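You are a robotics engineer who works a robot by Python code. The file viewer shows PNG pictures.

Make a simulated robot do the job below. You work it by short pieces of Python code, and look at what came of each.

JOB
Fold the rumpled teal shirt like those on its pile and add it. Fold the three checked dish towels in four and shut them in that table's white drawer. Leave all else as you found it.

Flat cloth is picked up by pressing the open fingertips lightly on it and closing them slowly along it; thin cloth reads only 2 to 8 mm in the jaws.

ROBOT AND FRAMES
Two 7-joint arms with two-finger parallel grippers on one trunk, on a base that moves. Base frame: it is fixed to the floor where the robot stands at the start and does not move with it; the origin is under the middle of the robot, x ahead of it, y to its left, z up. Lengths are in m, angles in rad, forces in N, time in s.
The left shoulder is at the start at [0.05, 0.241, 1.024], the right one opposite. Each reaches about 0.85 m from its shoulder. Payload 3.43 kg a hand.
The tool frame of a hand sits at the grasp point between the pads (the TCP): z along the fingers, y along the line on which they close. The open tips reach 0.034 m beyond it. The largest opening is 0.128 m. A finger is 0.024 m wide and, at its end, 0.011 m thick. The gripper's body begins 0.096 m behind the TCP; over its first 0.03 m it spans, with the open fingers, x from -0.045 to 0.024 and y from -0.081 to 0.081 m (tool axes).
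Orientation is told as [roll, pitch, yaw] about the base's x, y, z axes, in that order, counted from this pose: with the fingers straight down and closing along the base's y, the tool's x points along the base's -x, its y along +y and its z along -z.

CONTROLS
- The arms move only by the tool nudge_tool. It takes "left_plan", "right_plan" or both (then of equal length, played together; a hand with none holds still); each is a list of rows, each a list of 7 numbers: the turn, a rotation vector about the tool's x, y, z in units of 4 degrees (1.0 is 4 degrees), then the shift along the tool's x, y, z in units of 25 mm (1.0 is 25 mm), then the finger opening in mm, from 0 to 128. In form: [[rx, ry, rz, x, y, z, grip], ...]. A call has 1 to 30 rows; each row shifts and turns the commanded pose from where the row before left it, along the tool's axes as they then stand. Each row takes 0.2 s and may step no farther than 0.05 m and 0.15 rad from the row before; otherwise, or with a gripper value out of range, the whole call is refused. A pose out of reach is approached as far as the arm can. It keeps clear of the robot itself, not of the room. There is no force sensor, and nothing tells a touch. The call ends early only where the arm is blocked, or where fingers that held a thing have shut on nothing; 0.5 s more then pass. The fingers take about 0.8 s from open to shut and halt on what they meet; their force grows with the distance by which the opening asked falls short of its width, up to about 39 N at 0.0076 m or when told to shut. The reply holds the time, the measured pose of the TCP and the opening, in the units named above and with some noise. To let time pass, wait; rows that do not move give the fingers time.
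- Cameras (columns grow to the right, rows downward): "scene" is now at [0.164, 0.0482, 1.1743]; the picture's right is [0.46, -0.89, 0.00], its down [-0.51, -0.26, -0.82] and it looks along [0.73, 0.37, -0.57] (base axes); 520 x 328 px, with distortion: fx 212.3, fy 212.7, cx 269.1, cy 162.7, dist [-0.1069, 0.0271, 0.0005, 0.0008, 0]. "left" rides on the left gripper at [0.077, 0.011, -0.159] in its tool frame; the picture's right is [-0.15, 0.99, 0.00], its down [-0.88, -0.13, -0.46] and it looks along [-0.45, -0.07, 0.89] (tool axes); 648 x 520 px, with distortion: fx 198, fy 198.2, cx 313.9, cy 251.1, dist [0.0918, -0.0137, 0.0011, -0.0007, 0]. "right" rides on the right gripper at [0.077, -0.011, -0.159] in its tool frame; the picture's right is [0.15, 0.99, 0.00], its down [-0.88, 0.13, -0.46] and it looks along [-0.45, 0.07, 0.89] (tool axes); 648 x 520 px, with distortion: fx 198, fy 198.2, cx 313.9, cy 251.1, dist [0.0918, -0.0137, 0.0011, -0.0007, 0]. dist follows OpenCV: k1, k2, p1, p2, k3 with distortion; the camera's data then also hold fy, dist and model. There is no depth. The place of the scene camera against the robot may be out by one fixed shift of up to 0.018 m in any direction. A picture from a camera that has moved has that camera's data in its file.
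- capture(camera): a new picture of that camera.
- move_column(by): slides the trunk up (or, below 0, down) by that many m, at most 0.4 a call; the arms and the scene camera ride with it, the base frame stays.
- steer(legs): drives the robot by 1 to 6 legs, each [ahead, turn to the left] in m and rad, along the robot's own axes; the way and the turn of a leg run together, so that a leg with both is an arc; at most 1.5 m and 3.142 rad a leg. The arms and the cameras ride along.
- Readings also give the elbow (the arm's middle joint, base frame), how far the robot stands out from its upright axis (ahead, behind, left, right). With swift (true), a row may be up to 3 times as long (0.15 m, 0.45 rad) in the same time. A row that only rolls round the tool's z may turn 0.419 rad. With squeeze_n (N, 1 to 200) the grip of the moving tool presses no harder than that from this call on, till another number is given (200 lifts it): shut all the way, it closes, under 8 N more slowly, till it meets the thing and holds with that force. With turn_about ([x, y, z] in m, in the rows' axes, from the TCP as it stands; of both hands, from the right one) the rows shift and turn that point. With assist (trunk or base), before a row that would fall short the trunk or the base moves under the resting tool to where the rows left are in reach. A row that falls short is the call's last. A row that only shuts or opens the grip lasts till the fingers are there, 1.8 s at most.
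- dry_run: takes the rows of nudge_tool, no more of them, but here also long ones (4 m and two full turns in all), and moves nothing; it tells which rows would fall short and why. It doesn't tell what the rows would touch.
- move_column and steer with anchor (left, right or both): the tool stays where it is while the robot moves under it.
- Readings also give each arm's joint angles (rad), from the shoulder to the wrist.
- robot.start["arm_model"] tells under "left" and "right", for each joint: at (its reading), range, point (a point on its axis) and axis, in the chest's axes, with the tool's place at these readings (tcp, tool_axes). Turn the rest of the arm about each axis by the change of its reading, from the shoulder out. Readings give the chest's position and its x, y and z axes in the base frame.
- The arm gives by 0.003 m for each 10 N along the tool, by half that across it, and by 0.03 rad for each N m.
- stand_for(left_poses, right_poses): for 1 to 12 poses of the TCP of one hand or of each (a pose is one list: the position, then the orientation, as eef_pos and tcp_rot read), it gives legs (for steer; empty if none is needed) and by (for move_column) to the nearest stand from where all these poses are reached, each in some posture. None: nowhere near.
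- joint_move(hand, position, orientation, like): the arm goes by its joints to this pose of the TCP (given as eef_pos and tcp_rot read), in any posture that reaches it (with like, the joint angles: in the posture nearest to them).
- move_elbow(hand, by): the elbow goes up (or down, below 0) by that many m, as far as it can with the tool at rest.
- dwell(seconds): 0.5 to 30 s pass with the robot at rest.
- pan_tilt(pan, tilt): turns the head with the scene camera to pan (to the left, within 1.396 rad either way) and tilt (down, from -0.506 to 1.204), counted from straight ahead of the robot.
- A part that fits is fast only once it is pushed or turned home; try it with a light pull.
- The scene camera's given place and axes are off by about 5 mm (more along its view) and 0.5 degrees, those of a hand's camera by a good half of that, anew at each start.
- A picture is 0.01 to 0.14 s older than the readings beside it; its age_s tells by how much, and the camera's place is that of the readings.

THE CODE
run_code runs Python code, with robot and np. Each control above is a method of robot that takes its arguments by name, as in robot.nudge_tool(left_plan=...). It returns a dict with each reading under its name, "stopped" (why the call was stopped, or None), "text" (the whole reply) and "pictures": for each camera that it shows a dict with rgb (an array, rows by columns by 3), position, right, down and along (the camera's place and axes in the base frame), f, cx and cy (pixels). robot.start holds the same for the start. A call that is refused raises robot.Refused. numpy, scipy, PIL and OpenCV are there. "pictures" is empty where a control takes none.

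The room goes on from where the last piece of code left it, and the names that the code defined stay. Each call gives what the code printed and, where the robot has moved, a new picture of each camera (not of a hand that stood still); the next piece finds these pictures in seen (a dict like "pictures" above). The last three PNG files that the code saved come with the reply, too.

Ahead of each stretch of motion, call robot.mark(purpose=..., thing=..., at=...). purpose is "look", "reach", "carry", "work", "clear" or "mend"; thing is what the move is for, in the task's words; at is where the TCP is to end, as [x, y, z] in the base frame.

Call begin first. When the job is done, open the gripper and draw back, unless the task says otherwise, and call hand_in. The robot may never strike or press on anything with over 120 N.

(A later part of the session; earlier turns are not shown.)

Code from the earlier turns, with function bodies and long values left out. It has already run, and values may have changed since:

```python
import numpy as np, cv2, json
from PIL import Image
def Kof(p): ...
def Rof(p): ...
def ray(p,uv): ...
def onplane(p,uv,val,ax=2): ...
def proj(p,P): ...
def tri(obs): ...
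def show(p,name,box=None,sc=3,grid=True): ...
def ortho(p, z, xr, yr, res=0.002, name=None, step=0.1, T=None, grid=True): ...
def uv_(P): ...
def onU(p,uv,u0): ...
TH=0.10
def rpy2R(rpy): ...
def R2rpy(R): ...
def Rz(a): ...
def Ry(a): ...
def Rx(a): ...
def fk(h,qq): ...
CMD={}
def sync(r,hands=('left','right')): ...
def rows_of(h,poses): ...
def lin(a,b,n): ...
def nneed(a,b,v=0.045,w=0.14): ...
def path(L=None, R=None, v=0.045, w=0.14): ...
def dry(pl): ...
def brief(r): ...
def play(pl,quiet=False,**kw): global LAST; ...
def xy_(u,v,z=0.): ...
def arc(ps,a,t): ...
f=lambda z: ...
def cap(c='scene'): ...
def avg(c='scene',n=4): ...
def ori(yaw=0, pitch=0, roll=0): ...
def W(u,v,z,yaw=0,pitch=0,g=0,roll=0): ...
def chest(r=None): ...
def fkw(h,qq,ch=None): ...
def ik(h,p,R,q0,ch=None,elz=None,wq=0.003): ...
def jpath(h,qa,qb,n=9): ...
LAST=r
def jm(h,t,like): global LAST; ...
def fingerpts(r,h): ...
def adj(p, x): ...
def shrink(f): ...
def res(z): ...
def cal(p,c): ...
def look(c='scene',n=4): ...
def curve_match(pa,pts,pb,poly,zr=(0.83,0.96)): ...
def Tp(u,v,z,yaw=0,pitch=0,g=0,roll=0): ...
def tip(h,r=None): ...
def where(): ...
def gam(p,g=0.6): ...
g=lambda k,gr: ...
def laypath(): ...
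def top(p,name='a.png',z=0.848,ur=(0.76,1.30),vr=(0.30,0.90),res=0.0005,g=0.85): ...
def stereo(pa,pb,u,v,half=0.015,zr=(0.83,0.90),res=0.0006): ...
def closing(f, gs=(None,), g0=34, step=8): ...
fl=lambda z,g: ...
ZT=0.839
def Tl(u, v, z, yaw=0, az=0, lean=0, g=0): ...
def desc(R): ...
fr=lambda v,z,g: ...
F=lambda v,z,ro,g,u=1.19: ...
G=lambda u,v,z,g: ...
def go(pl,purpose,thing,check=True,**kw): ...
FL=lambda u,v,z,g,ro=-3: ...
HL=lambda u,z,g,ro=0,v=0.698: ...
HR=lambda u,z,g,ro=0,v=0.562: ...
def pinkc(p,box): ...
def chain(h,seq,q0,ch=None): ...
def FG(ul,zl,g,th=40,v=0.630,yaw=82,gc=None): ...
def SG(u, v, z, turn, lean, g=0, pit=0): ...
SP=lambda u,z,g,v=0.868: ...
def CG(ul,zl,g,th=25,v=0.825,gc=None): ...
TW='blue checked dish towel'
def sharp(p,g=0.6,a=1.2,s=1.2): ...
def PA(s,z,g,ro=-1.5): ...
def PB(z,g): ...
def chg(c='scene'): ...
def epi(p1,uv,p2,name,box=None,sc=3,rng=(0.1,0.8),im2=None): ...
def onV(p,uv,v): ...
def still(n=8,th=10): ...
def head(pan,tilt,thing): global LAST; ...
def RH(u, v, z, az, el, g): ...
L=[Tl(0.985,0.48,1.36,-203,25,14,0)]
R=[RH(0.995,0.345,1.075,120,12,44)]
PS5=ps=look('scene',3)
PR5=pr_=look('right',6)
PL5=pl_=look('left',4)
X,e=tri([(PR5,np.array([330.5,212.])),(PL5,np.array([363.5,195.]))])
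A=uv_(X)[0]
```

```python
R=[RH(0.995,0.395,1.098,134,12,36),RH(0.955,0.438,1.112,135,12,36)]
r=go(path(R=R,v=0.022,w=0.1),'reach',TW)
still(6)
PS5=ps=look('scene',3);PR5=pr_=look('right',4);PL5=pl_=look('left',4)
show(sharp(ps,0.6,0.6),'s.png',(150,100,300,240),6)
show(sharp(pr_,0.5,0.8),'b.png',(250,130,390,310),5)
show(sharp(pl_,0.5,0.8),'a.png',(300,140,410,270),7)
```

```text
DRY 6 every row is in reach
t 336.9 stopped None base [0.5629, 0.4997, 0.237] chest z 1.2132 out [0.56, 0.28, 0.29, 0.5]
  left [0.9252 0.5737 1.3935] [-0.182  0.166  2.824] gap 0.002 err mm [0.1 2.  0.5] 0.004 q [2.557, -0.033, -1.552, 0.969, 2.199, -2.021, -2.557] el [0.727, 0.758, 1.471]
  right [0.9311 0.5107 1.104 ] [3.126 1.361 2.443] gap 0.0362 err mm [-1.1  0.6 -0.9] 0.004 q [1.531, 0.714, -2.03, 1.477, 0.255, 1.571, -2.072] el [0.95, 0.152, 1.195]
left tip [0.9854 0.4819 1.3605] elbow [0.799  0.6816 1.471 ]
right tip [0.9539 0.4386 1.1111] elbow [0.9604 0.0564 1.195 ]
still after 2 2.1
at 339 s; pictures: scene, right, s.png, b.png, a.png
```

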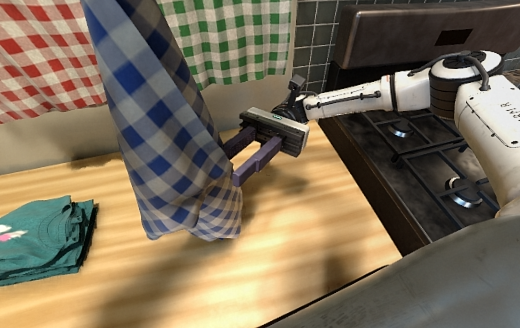

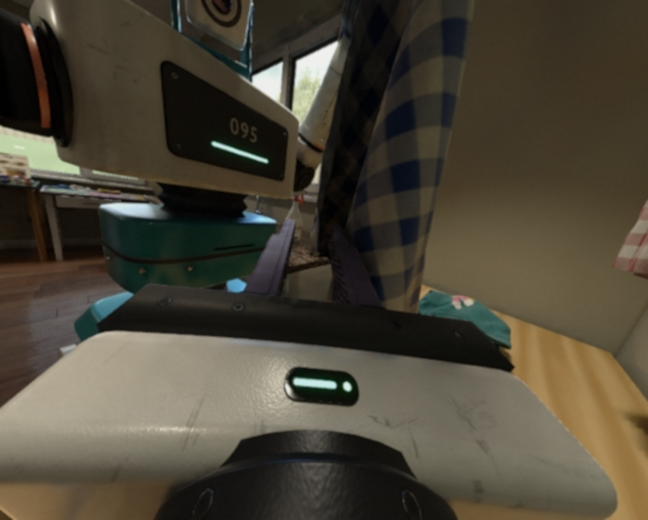

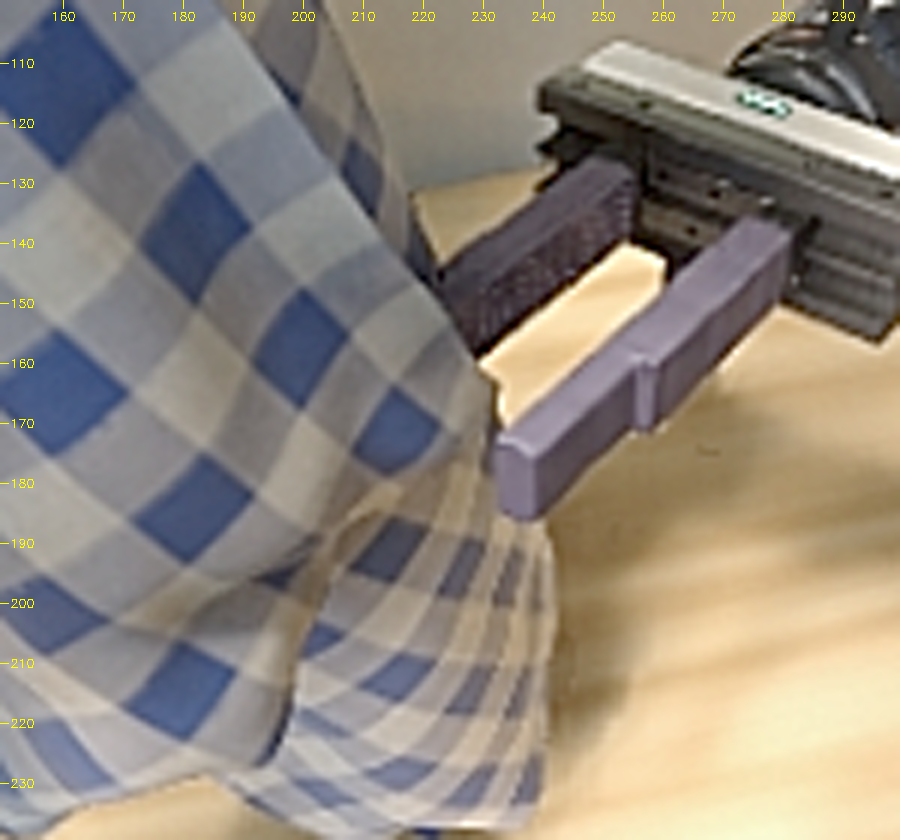

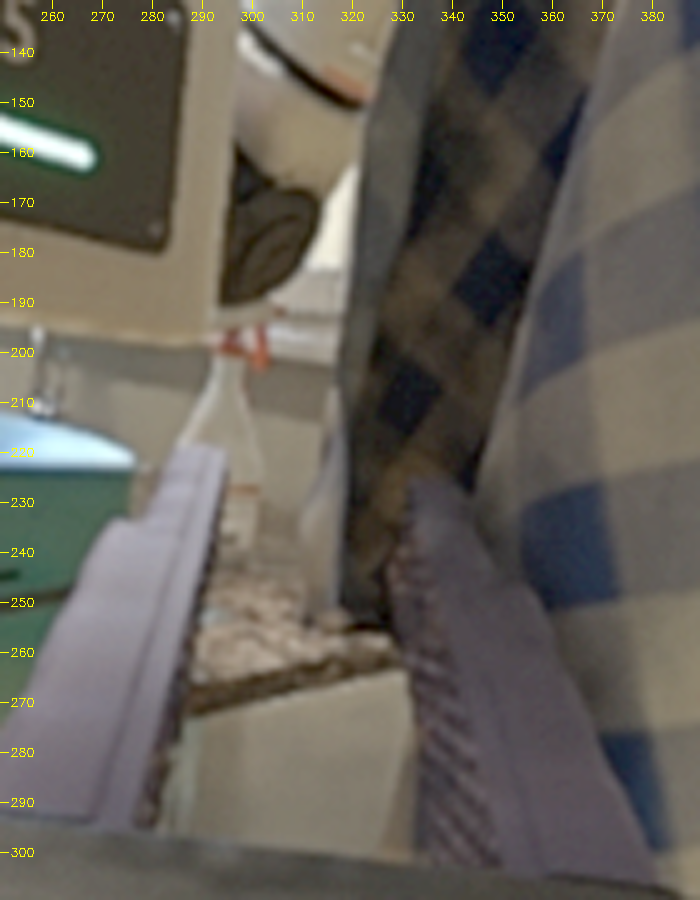

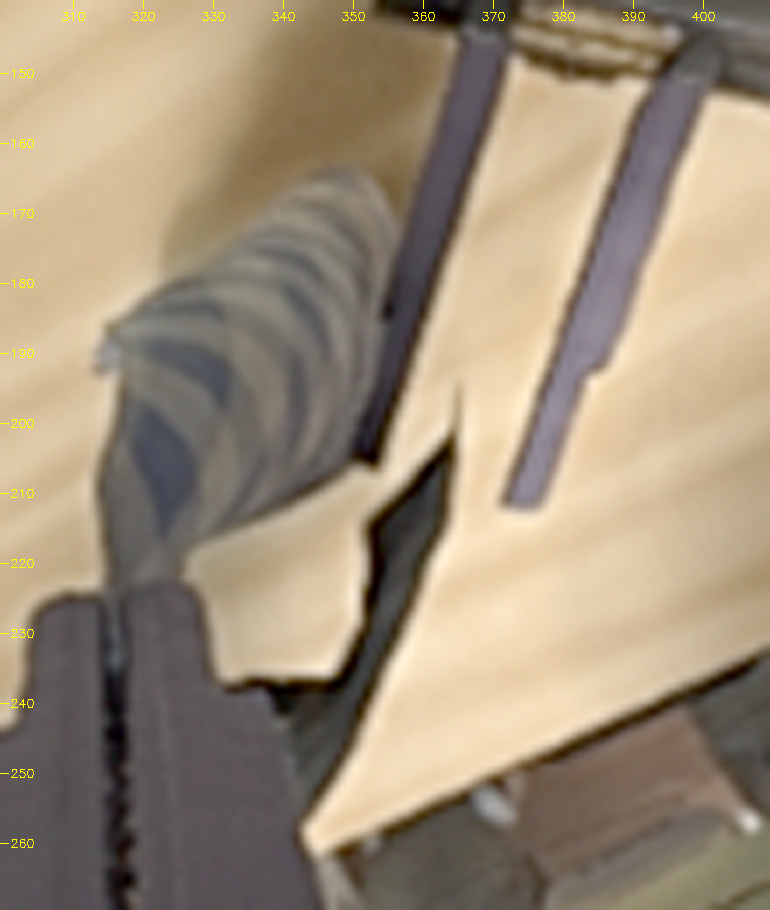

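```python
R=[RH(0.950,0.443,1.113,135,12,22),RH(0.950,0.443,1.113,135,12,0),RH(0.950,0.443,1.113,135,12,0),RH(0.950,0.443,1.113,135,12,0)]
r=go(path(R=R,v=0.022,w=0.1),'reach',TW)
print('dist',np.linalg.norm(tip('left')-tip('right')))
PS5=ps=look('scene',2);PL5=pl_=look('left',3)
show(sharp(ps,0.6,0.6),'s.png',(150,100,300,240),6)
show(sharp(pl_,0.5,0.8),'a.png',(300,140,410,270),7)
```

```text
DRY 4 every row is in reach
t 339.9 stopped None base [0.5629, 0.4997, 0.237] chest z 1.2133 out [0.56, 0.28, 0.29, 0.5]
  left [0.9251 0.5734 1.3939] [-0.182  0.166  2.824] gap 0.002 err mm [0.  1.7 0.9] 0.004 q [2.557, -0.033, -1.552, 0.969, 2.199, -2.021, -2.559] el [0.727, 0.758, 1.471]
  right [0.9262 0.5144 1.1058] [3.122 1.361 2.44 ] gap 0.002 err mm [-0.6 -0.2 -0.1] 0.005 q [1.532, 0.716, -2.025, 1.499, 0.255, 1.548, -2.072] el [0.95, 0.152, 1.195]
left tip [0.9853 0.4816 1.3609] elbow [0.799  0.6816 1.471 ]
right tip [0.9493 0.4428 1.1129] elbow [0.9604 0.0564 1.195 ]
dist 0.2536145822025325
at 343 s; pictures: scene, right, s.png, a.png
```

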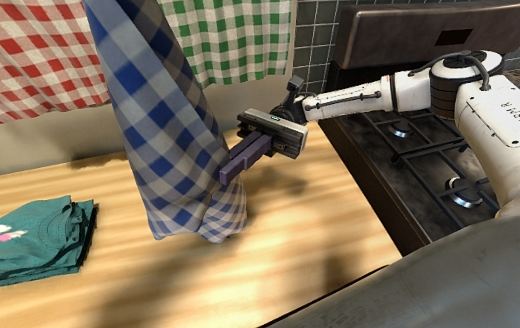

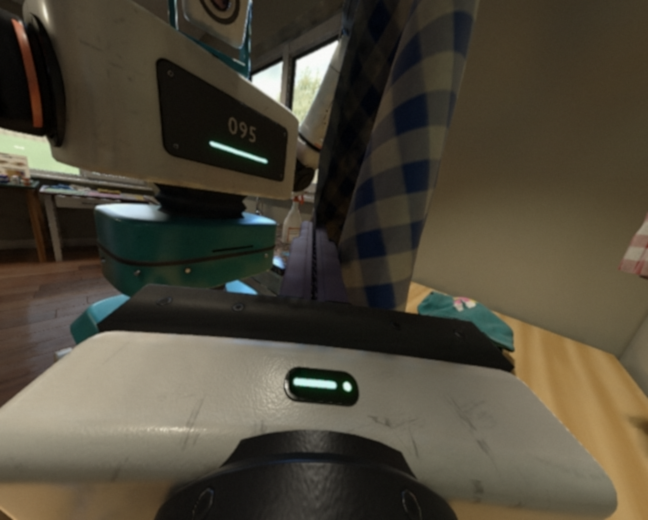

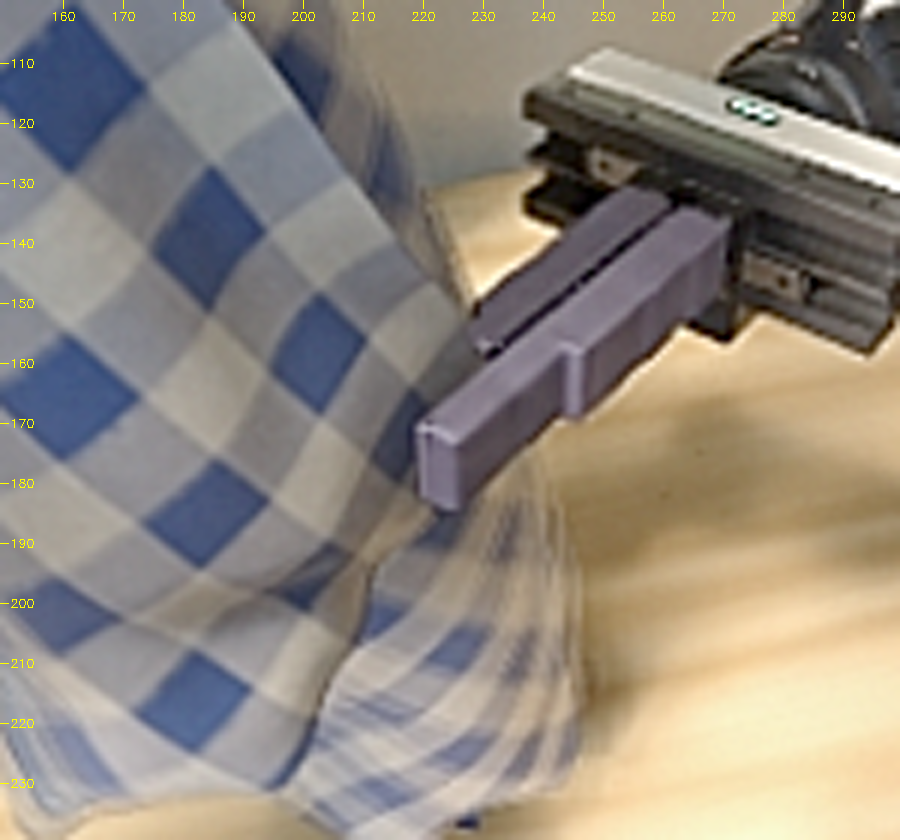

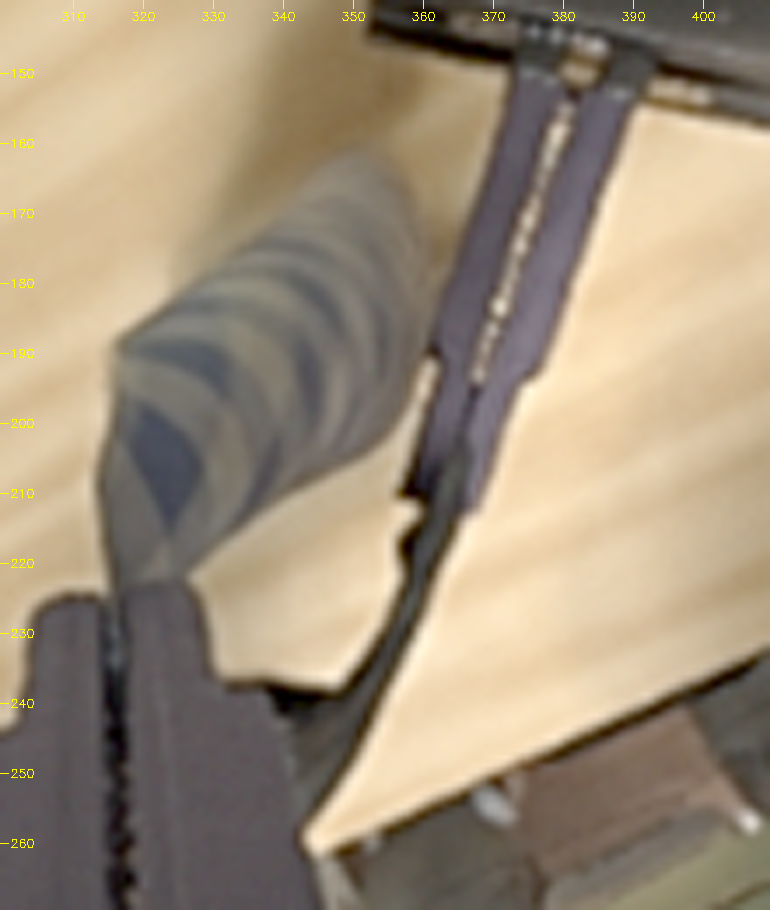

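```python
def base_uv():
    b=LAST['robot x, y, heading'];p=uv_(np.array([b[0],b[1],0.]))[0];return np.array([p[0],p[1],b[2]-TH])
print(base_uv())
L=[Tl(0.985,0.49,1.355,-165,15,16,0),Tl(0.985,0.49,1.345,-120,0,24,0),Tl(0.985,0.485,1.33,-88,-15,33,0),Tl(0.985,0.478,1.32,-80,-20,38,0)]
R=[RH(0.97,0.39,1.135,118,0,0),RH(0.99,0.32,1.175,100,-22,0),Tp(1.01,0.255,1.25,-85,-38,0,22),Tp(1.019,0.230,1.32,-82,-12,0,38)]
for a,b in zip(L,R): print(np.linalg.norm((a[0]+0.034*a[1][:,2])-(b[0]+0.034*b[1][:,2])).round(3))
chain('left',[('l',x) for x in L],LAST['left_joint angles']);chain('right',[('r',x) for x in R],LAST['right_joint angles'])
r=go(path(L=L,R=R,v=0.03,w=0.14),'work',TW)
def drive(legs,purpose,thing,**kw):
    global LAST
    robot.mark(purpose=purpose,thing=thing,at=[float(x) for x in CMD['right'][0]])
    r_=robot.steer(legs=legs,**kw);LAST=r_;sync(r_);print(r_['stopped'],base_uv());where();return r_
r=drive([[-0.14,-0.137]],'carry',TW)
still(8)
PS5=ps=look('scene',3);PL5=pl_=look('left',3);PR5=pr_=look('right',3)
show(ps,'s.png',None,2)
```

```text
[0.61  0.441 0.137]
0.242
0.24
0.245
0.25
l      [-165.   15.   16.] [ 2.63  0.05 -1.66  1.11  2.29 -1.89 -1.89] 0.0 wrist [0.913 0.471 1.615] elbow [0.779 0.705 1.483] d 0.539
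l      [-120.   -0.   24.] [ 2.78  0.18 -1.8   1.39  2.37 -1.61 -1.07] 0.0001 wrist [0.875 0.49  1.592] elbow [0.734 0.739 1.5  ] d 0.495
l      [-88. -15.  33.] [ 2.91  0.32 -1.92  1.67  2.4  -1.28 -0.45] 0.0001 wrist [0.843 0.523 1.556] elbow [0.69  0.777 1.504] d 0.438
l      [-80. -20.  38.] [ 2.95  0.37 -1.94  1.81  2.36 -1.12 -0.24] 0.0 wrist [0.829 0.535 1.533] elbow [0.676 0.792 1.502] d 0.408
r      [-62. 118.  90.] [ 1.76  1.1  -2.06  1.77  0.12  1.29 -1.92] 0.0 wrist [1.097 0.152 1.135] elbow [ 0.882 -0.034  1.233] d 0.417
r      [-80. 100.  68.] [ 2.07  1.46 -1.9   1.96 -0.36  1.21 -1.26] 0.0001 wrist [1.034 0.073 1.276] elbow [ 0.782 -0.086  1.233] d 0.374
r      [-92.7  61.7  43.1] [ 2.47  1.44 -1.65  2.06 -0.91  1.47 -0.56] 0.0001 wrist [0.923 0.093 1.447] elbow [ 0.771 -0.086  1.259] d 0.349
r      [-86.1  22.9  39.6] [ 2.68  1.18 -1.59  2.01 -1.14  1.72 -0.54] 0.0 wrist [0.861 0.163 1.528] elbow [ 0.79  -0.057  1.336] d 0.36
DRY 20 every row is in reach
t 348.0 stopped None base [0.5629, 0.4997, 0.237] chest z 1.2143 out [0.39, 0.28, 0.41, 0.58]
  left [0.9118 0.58   1.348 ] [ 0.599 -0.314 -1.396] gap 0.002 err mm [-0.3  0.9  1.2] 0.004 q [2.637, 0.436, -1.58, 1.815, 2.072, -1.358, -0.051] el [0.664, 0.89, 1.467]
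  right [0.9705 0.3192 1.3459] [ 0.669  0.211 -1.335] gap 0.002 err mm [-1.4 -1.  -0.3] 0.008 q [2.709, 1.187, -1.611, 2.025, -1.134, 1.709, -0.536] el [0.789, 0.02, 1.336]
left tip [0.9849 0.4789 1.3213] elbow [0.7495 0.8193 1.467 ]
right tip [1.0177 0.2291 1.3198] elbow [ 0.7871 -0.0589  1.336 ]
None [0.4753 0.4285 0.003 ]
left tip [0.8515 0.4188 1.3212] elbow [0.663  0.7878 1.468 ]
right tip [0.8503 0.1669 1.3199] elbow [ 0.5832 -0.0877  1.336 ]
still after 5 1.9
at 354 s; pictures: scene, right, left, s.png
```

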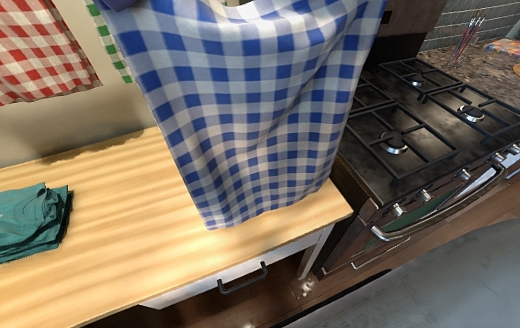

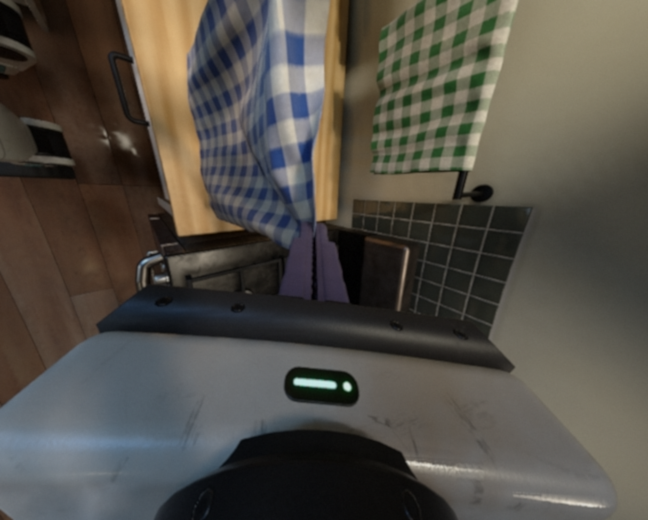

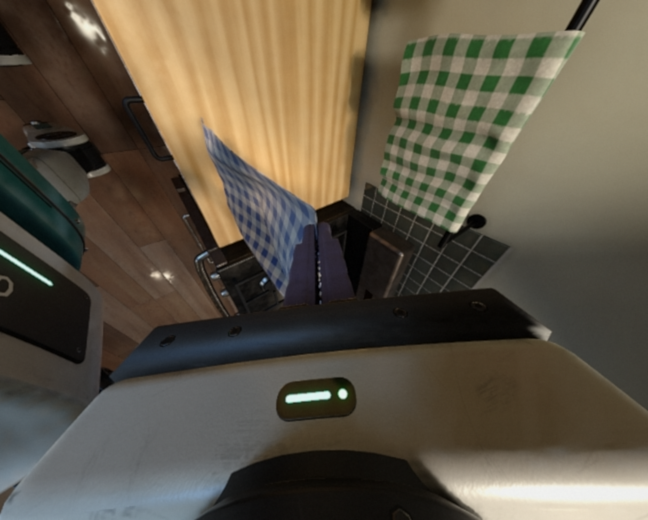

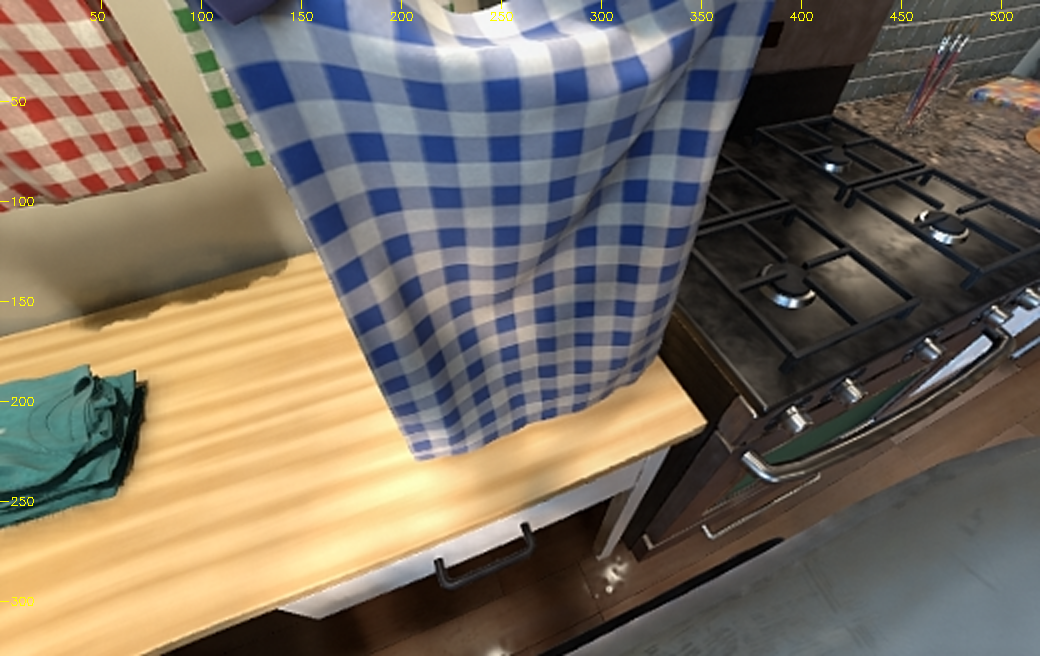

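```python
show(sharp(PL5,0.6,0.8),'a.png',(190,100,330,310),5)
show(sharp(PR5,0.6,0.8),'b.png',(170,0,340,260),4)
X,e=tri([(PL5,np.array([202.,119.])),(PS5,np.array([207.,229.5]))]);print(uv_(X),e,proj(PR5,X))
top(PS5,'t.png',0.839,(0.70,1.40),(0.0,1.0),0.001,0.8);
```

```text
[[0.8577 0.4485 0.88  ]] [array([-3.5, -2.7]), array([ 1.4, -2.7])] [[183.9502  60.8316]]
at 354 s; pictures: a.png, b.png, t.png
```

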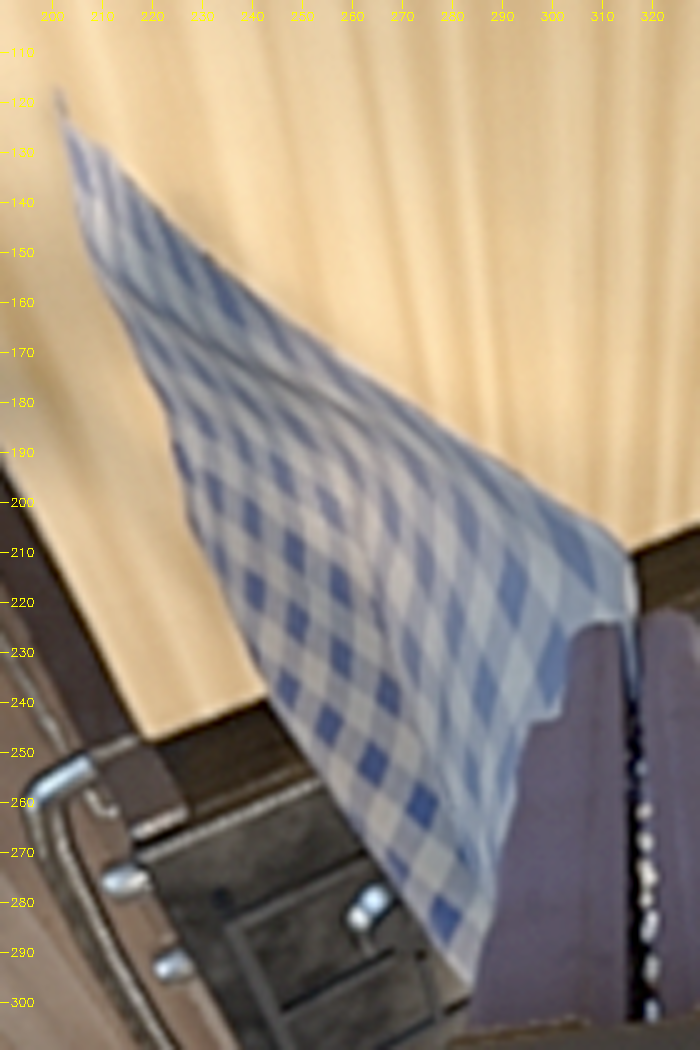

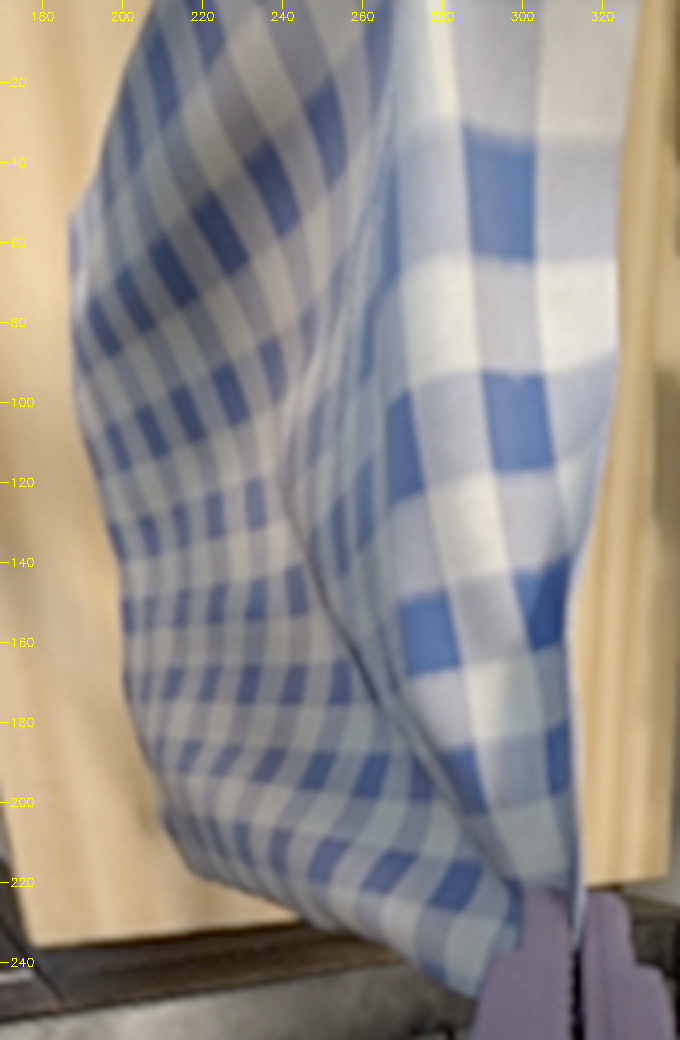

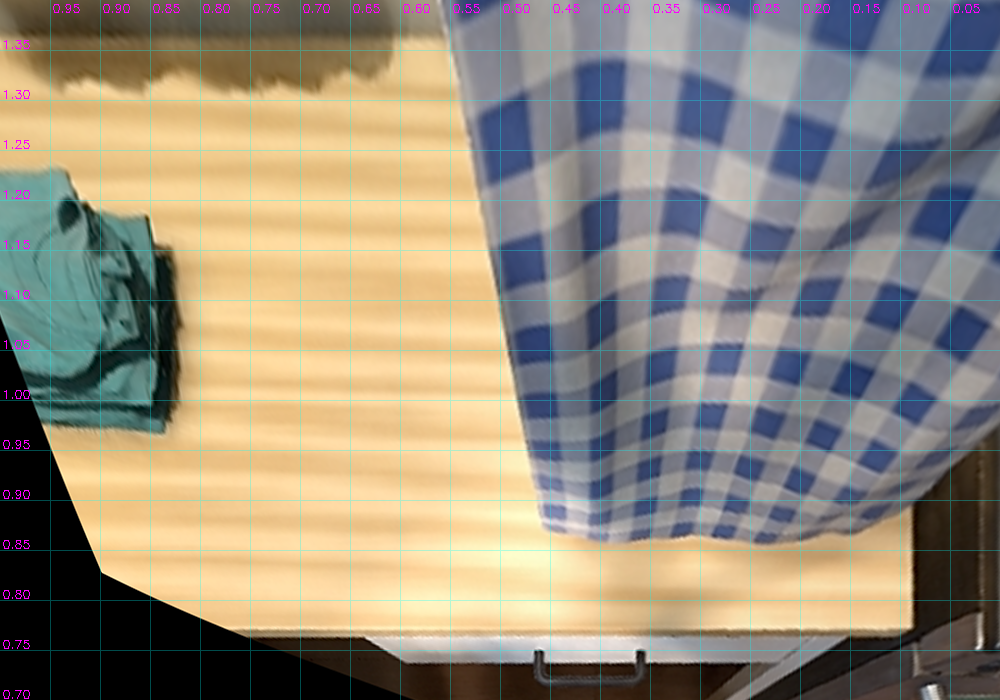

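```python
X,e=tri([(PL5,np.array([201.,118.])),(PR5,np.array([187.,53.]))]);print('corner',uv_(X),e)
print(desc(CMD['left'][1]),desc(CMD['right'][1]))
TL=lambda u,z,g=0,ro=36,v=0.428,pi=17:Tp(u,v,z,-90,pi,g,ro)
TR=lambda u,z,g=0,ro=36,v=0.166,pi=-11:Tp(u,v,z,-90,pi,g,ro)
hl=float(1.3205-uv_(X)[0][2]);print('hang',hl);hl=float(np.clip(hl,0.43,0.445))
z0=ZT+hl
pts=[(0.835,z0+0.018),(0.835,z0-0.006),(0.872,z0-0.032),(0.95,z0-0.104),(1.03,z0-0.182),(1.08,z0-0.232)]
pl=path(L=[TL(*p) for p in pts],R=[TR(*p) for p in pts],v=[0.012,0.012,0.016,0.028,0.03,0.025])
r=go(pl,'work',TW)
PS5=ps=look('scene',3);PL5=pl_=look('left',3);PR5=pr_=look('right',3)
top(PS5,'t.png',0.841,(0.74,1.20),(0.05,0.55),0.0006,0.8)
a=top(PR5,None,0.841,(0.76,1.15),(0.08,0.50),0.0007,0.6);b=top(PL5,None,0.841,(0.76,1.15),(0.08,0.50),0.0007,0.6)
Image.fromarray(np.hstack([b,a])).save('a.png')
```

```text
corner [[0.8574 0.4506 0.9107]] [array([0.8, 0. ]), array([-0.9, -0.4])]
[-87.9 -27.9  38.1] [-94.   15.   39.9]
hang 0.40984090207625223
DRY 21 every row is in reach
t 359.0 stopped None base [0.4298, 0.4738, 0.103] chest z 1.2143 out [0.62, 0.28, 0.38, 0.57]
  left [1.0111 0.5391 1.0638] [ 0.63  -0.297 -1.473] gap 0.002 err mm [-0.1 -0.6  0.5] 0.002 q [2.018, 0.304, -2.033, 1.67, 1.323, -0.843, 0.068] el [0.719, 0.827, 1.336]
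  right [1.0383 0.2663 1.0638] [ 0.628  0.195 -1.475] gap 0.002 err mm [-0.4  0.5 -0.2] 0.005 q [1.951, 1.038, -1.937, 1.831, -1.765, 0.929, -0.614] el [0.692, 0.004, 1.272]
left tip [1.0799 0.4274 1.0375] elbow [0.798  0.7511 1.336 ]
right tip [1.0797 0.1666 1.0368] elbow [ 0.6889 -0.0651  1.272 ]
at 360 s; pictures: scene, right, left, t.png, a.png
```

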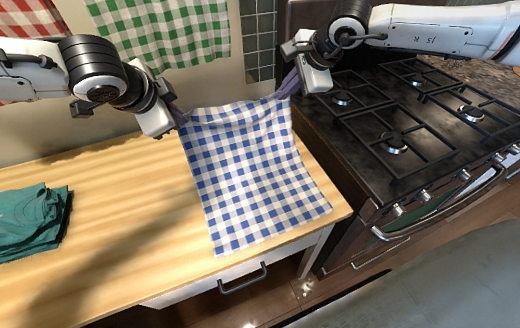

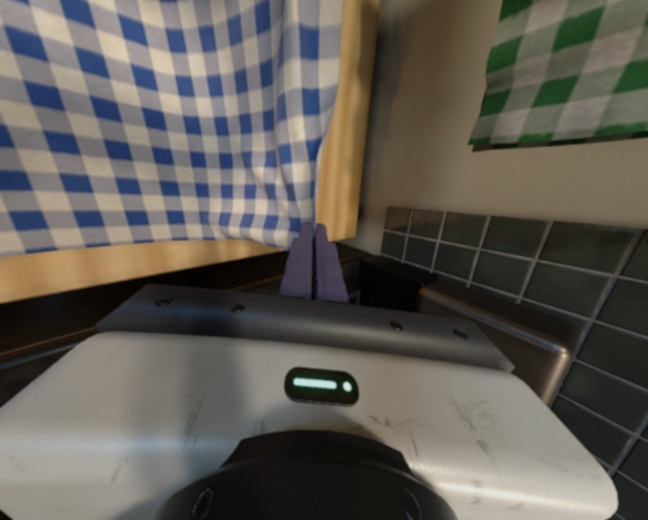

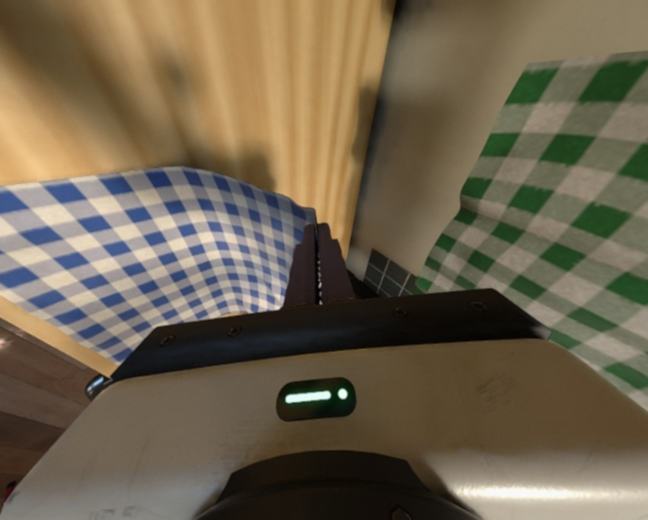

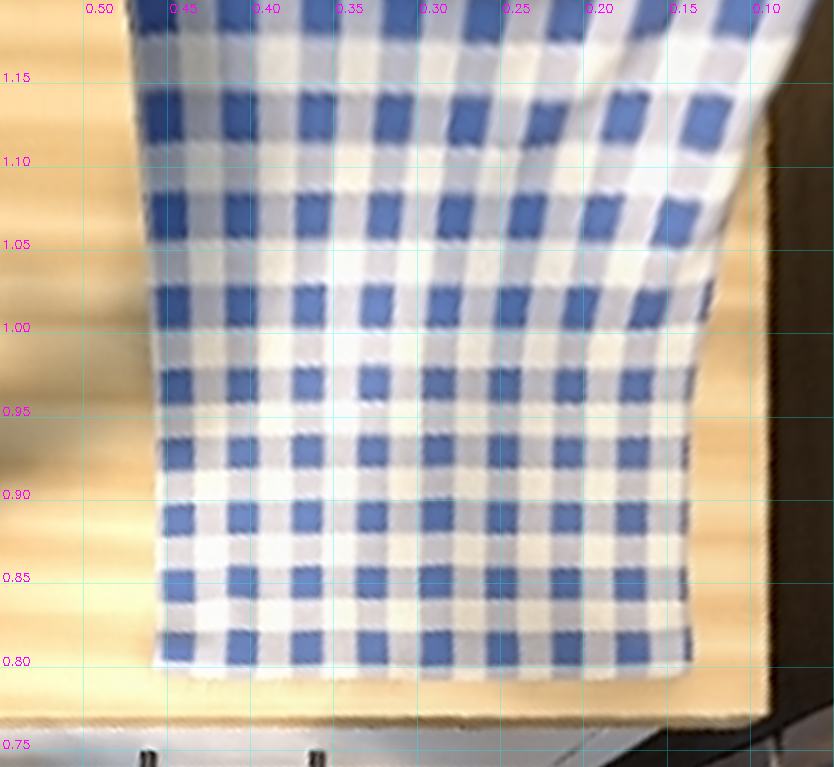

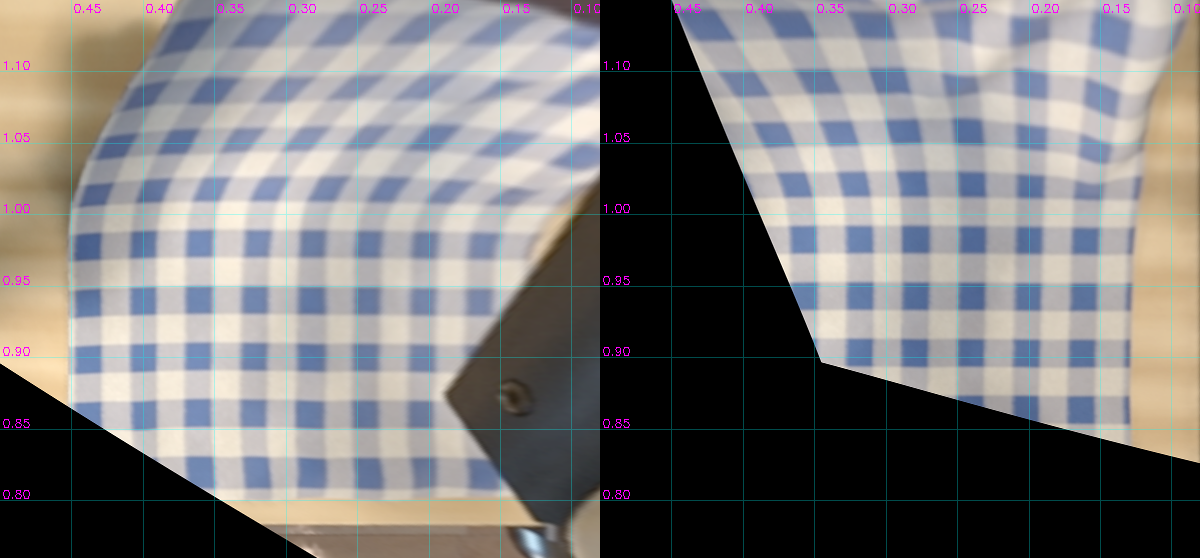

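```python
PS5=look('scene',6)
show(sharp(PS5,0.9,0.6),'s.png',(160,70,345,265),6)
show(sharp(PR5,0.6,0.8),'b.png',(200,0,400,270),4)
show(sharp(PL5,0.6,0.8),'a.png',(200,170,360,320),6)
```

```text
at 360 s; pictures: s.png, b.png, a.png
```

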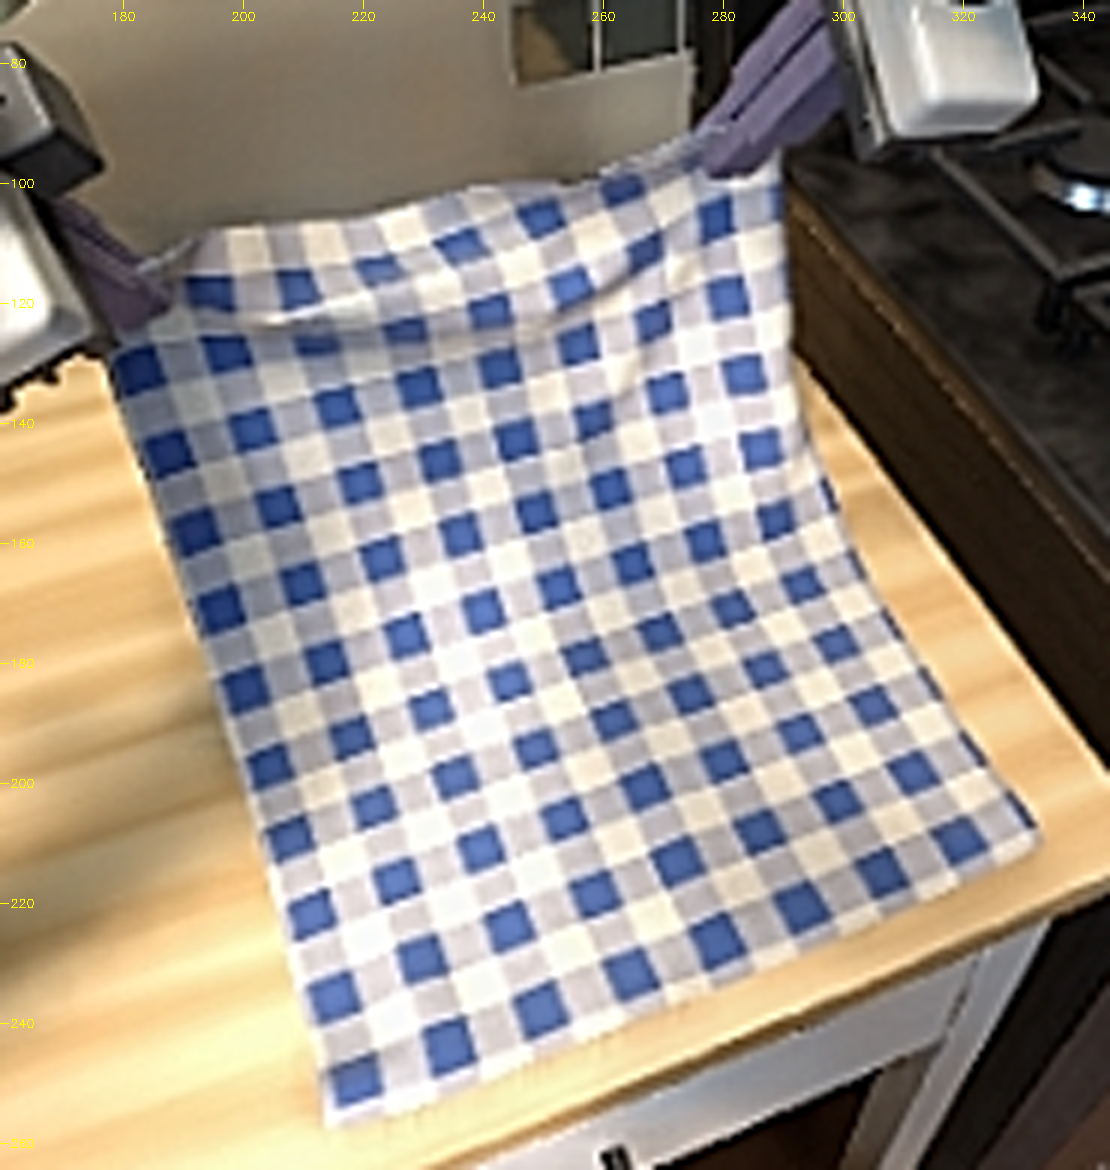

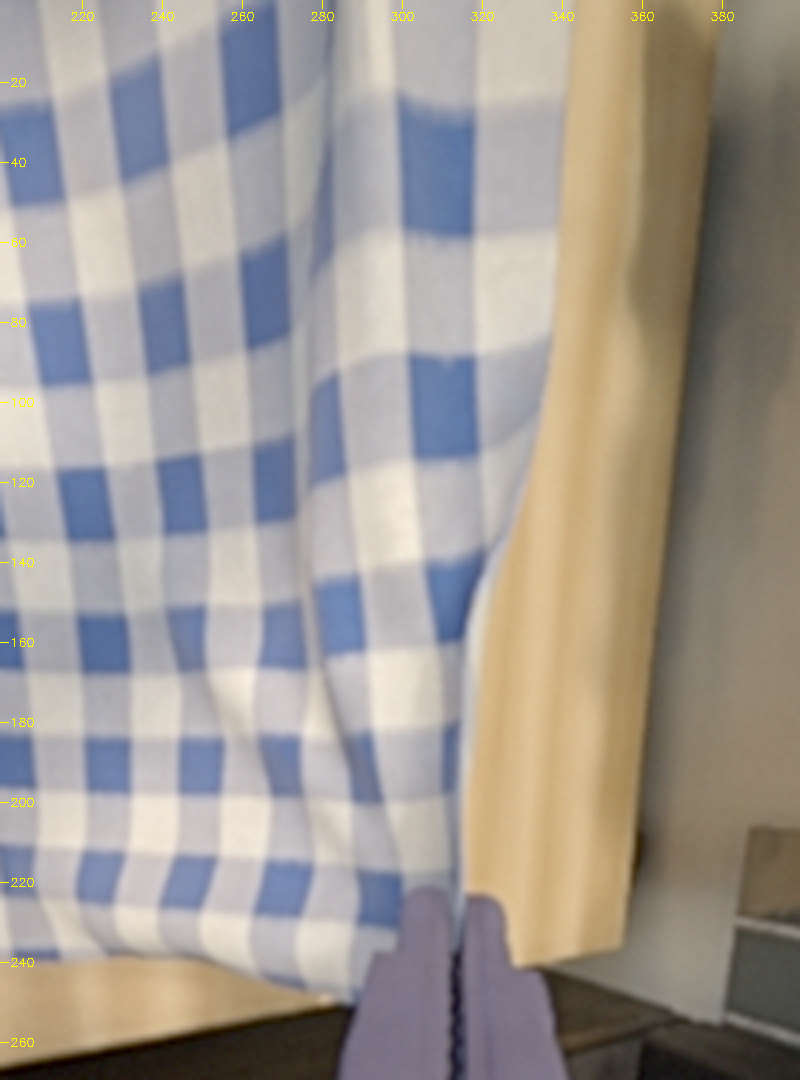

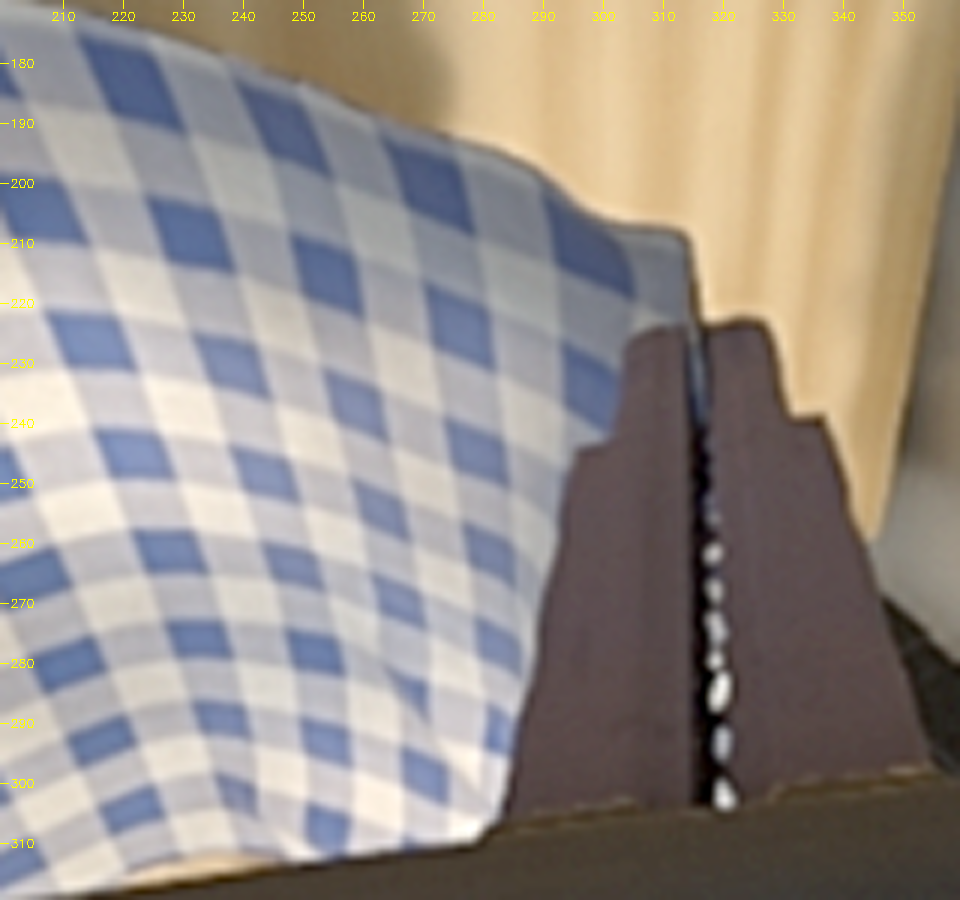

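```python
vL,vR=0.433,0.149
pts=[(1.06,1.015,36),(1.025,1.005,36),(0.97,0.972,37),(0.91,0.927,39),(0.865,0.89,41),(0.838,0.866,42)]
L=[TL(u,z,0,ro,vL) for u,z,ro in pts];R=[TR(u,z,0,ro,vR,-6) for u,z,ro in pts]
chain('left',[('l',L[-1])],LAST['left_joint angles']);chain('right',[('r',R[-1])],LAST['right_joint angles'])
pl=path(L=L,R=R,v=[0.02,0.022,0.026,0.026,0.022,0.015])
r=go(pl,'work',TW)
PS5=ps=look('scene',3);PL5=pl_=look('left',3);PR5=pr_=look('right',3)
top(PS5,'t.png',0.843,(0.74,1.12),(0.08,0.50),0.0005,0.8)
a=top(PR5,None,0.843,(0.76,1.10),(0.08,0.50),0.0007,0.6);b=top(PL5,None,0.843,(0.76,1.10),(0.08,0.50),0.0007,0.6)
Image.fromarray(np.hstack([b,a])).save('a.png')
```

```text
l      [-83.4 -18.   44.7] [ 1.5   0.15 -2.19  2.34  0.35 -1.58  0.99] 0.0001 wrist [0.657 0.492 1.058] elbow [0.83  0.706 1.179] d 0.275
r      [-92.3   6.6  42.3] [ 1.84  1.65 -2.55  2.49 -2.84  0.77 -0.19] 0.0297 wrist [0.684 0.099 1.072] elbow [ 0.516 -0.118  1.194] d 0.232
DRY 16 right hand would fall short: row 12, 13, 14, 15, 16 (row 12: joint 4 at its end (1 is at the shoulder); short by 0.018 m and 0.017 rad; the last pose is in reach with the trunk moved by -0.35 m; with assist the robot looks for a place from which the rows are in reach)
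Traceback (most recent call last):
  File "code133", line 6, in <module>
    r=go(pl,'work',TW)
  File "code62", line 5, in go
    if 'every row' not in d['text']: raise RuntimeError('dry run failed; nothing moved')
                                     ^^^^^^^^^^^^^^^^^^^^^^^^^^^^^^^^^^^^^^^^^^^^^^^^^^^
RuntimeError: dry run failed; nothing moved
at 360 s; pictures: scene
```

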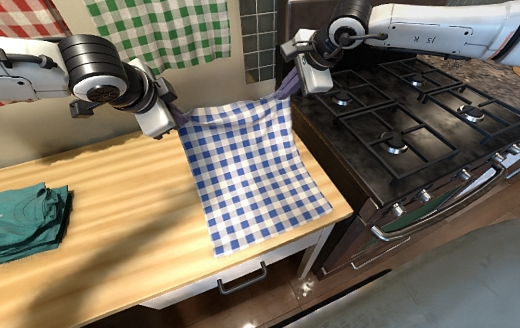

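```python
def planB(roR,piR,roL=36):
    pts=[(1.06,1.015),(1.025,1.005),(0.97,0.972),(0.91,0.927),(0.865,0.89),(0.838,0.866)]
    L=[TL(u,z,0,roL,vL) for u,z in pts]
    R=[TR(u,z,0,36+(roR-36)*min(1,k/3),vR,-11+(piR+11)*min(1,k/3)) for k,(u,z) in enumerate(pts)]
    return L,R
for roR,piR in [(30,-22),(26,-18),(22,-14)]:
    L,R=planB(roR,piR)
    chain('right',[('r',R[-2]),('r',R[-1]),('end',TR(0.822,0.851,0,roR,vR,piR)),('rel',TR(0.80,0.86,30,roR-6,vR,piR))],LAST['right_joint angles'])
    dry(path(L=L,R=R,v=0.025))
```

```text
r      [-96.   33.   36.6] [ 1.73  1.69 -2.17  2.37 -2.08  0.65 -0.62] 0.0001 wrist [0.73  0.061 1.107] elbow [ 0.508 -0.118  1.2  ] d 0.266
r      [-96.   33.   36.6] [ 1.68  1.74 -2.26  2.4  -2.23  0.59 -0.58] 0.0 wrist [0.703 0.061 1.083] elbow [ 0.489 -0.116  1.198] d 0.257
end    [-96.   33.   36.6] [ 1.66  1.77 -2.33  2.41 -2.34  0.54 -0.54] 0.0 wrist [0.687 0.061 1.068] elbow [ 0.48  -0.115  1.196] d 0.255
rel    [-94.7  40.1  32.1] [ 1.65  1.81 -2.21  2.44 -2.05  0.67 -0.76] 0.0001 wrist [0.69  0.057 1.089] elbow [ 0.467 -0.113  1.198] d 0.248
DRY 15 every row is in reach
r      [-94.2  32.4  31.3] [ 1.75  1.61 -2.14  2.36 -2.03  0.78 -0.61] 0.0001 wrist [0.747 0.074 1.121] elbow [ 0.532 -0.119  1.205] d 0.268
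r      [-94.2  32.4  31.3] [ 1.69  1.67 -2.21  2.41 -2.17  0.72 -0.57] 0.0 wrist [0.72  0.074 1.097] elbow [ 0.513 -0.118  1.201] d 0.257
end    [-94.2  32.4  31.3] [ 1.66  1.69 -2.26  2.42 -2.27  0.68 -0.53] 0.0 wrist [0.704 0.074 1.082] elbow [ 0.504 -0.118  1.2  ] d 0.252
rel    [-93.2  40.3  26.7] [ 1.68  1.73 -2.19  2.44 -2.04  0.8  -0.7 ] 0.0 wrist [0.708 0.071 1.101] elbow [ 0.494 -0.117  1.199] d 0.247
DRY 15 every row is in reach
r      [-92.7  30.9  25.9] [ 1.78  1.52 -2.12  2.35 -1.98  0.9  -0.59] 0.0001 wrist [0.764 0.088 1.133] elbow [ 0.559 -0.117  1.211] d 0.273
r      [-92.7  30.9  25.9] [ 1.72  1.58 -2.18  2.4  -2.12  0.85 -0.55] 0.0 wrist [0.737 0.088 1.109] elbow [ 0.541 -0.118  1.205] d 0.259
end    [-92.7  30.9  25.9] [ 1.68  1.6  -2.22  2.42 -2.21  0.81 -0.51] 0.0 wrist [0.721 0.088 1.094] elbow [ 0.532 -0.119  1.203] d 0.253
rel    [-92.   40.2  21.1] [ 1.71  1.63 -2.17  2.43 -2.01  0.92 -0.64] 0.0 wrist [0.726 0.086 1.112] elbow [ 0.525 -0.119  1.203] d 0.249
DRY 15 every row is in reach
at 360 s; pictures: scene
```

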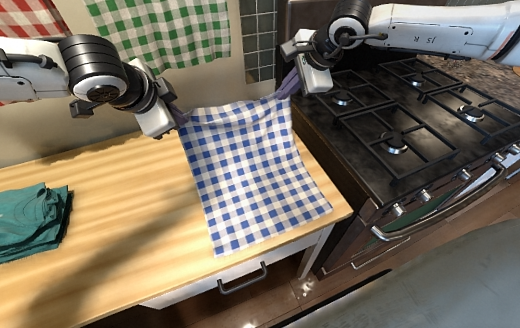

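```python
L,R=planB(30,-20)
pl=path(L=L,R=R,v=[0.02,0.022,0.026,0.026,0.022,0.015])
r=go(pl,'work',TW)
PS5=ps=look('scene',3);PL5=pl_=look('left',3);PR5=pr_=look('right',3)
top(PS5,'t.png',0.843,(0.74,1.12),(0.08,0.50),0.0005,0.8)
a=top(PR5,None,0.843,(0.76,1.10),(0.08,0.50),0.0007,0.6);b=top(PL5,None,0.843,(0.76,1.10),(0.08,0.50),0.0007,0.6)
Image.fromarray(np.hstack([b,a])).save('a.png')
```

```text
DRY 16 every row is in reach
t 363.2 stopped None base [0.4298, 0.4738, 0.103] chest z 1.2135 out [0.42, 0.28, 0.35, 0.62]
  left [0.7691 0.5199 0.8926] [ 0.63  -0.298 -1.475] gap 0.002 err mm [-0.8 -0.6  0.3] 0.004 q [1.644, 0.159, -2.218, 2.347, 0.482, -1.375, 1.028] el [0.757, 0.788, 1.224]
  right [0.8017 0.2216 0.8943] [ 0.525  0.351 -1.464] gap 0.002 err mm [-1.3  1.4  0.6] 0.007 q [1.59, 1.717, -2.173, 2.429, -2.299, 0.614, -0.511] el [0.506, -0.067, 1.202]
left tip [0.8372 0.4324 0.8663] elbow [0.8319 0.7085 1.224 ]
right tip [0.8368 0.1507 0.8667] elbow [ 0.4968 -0.1172  1.202 ]
at 363 s; pictures: scene, right, left, t.png, a.png
```

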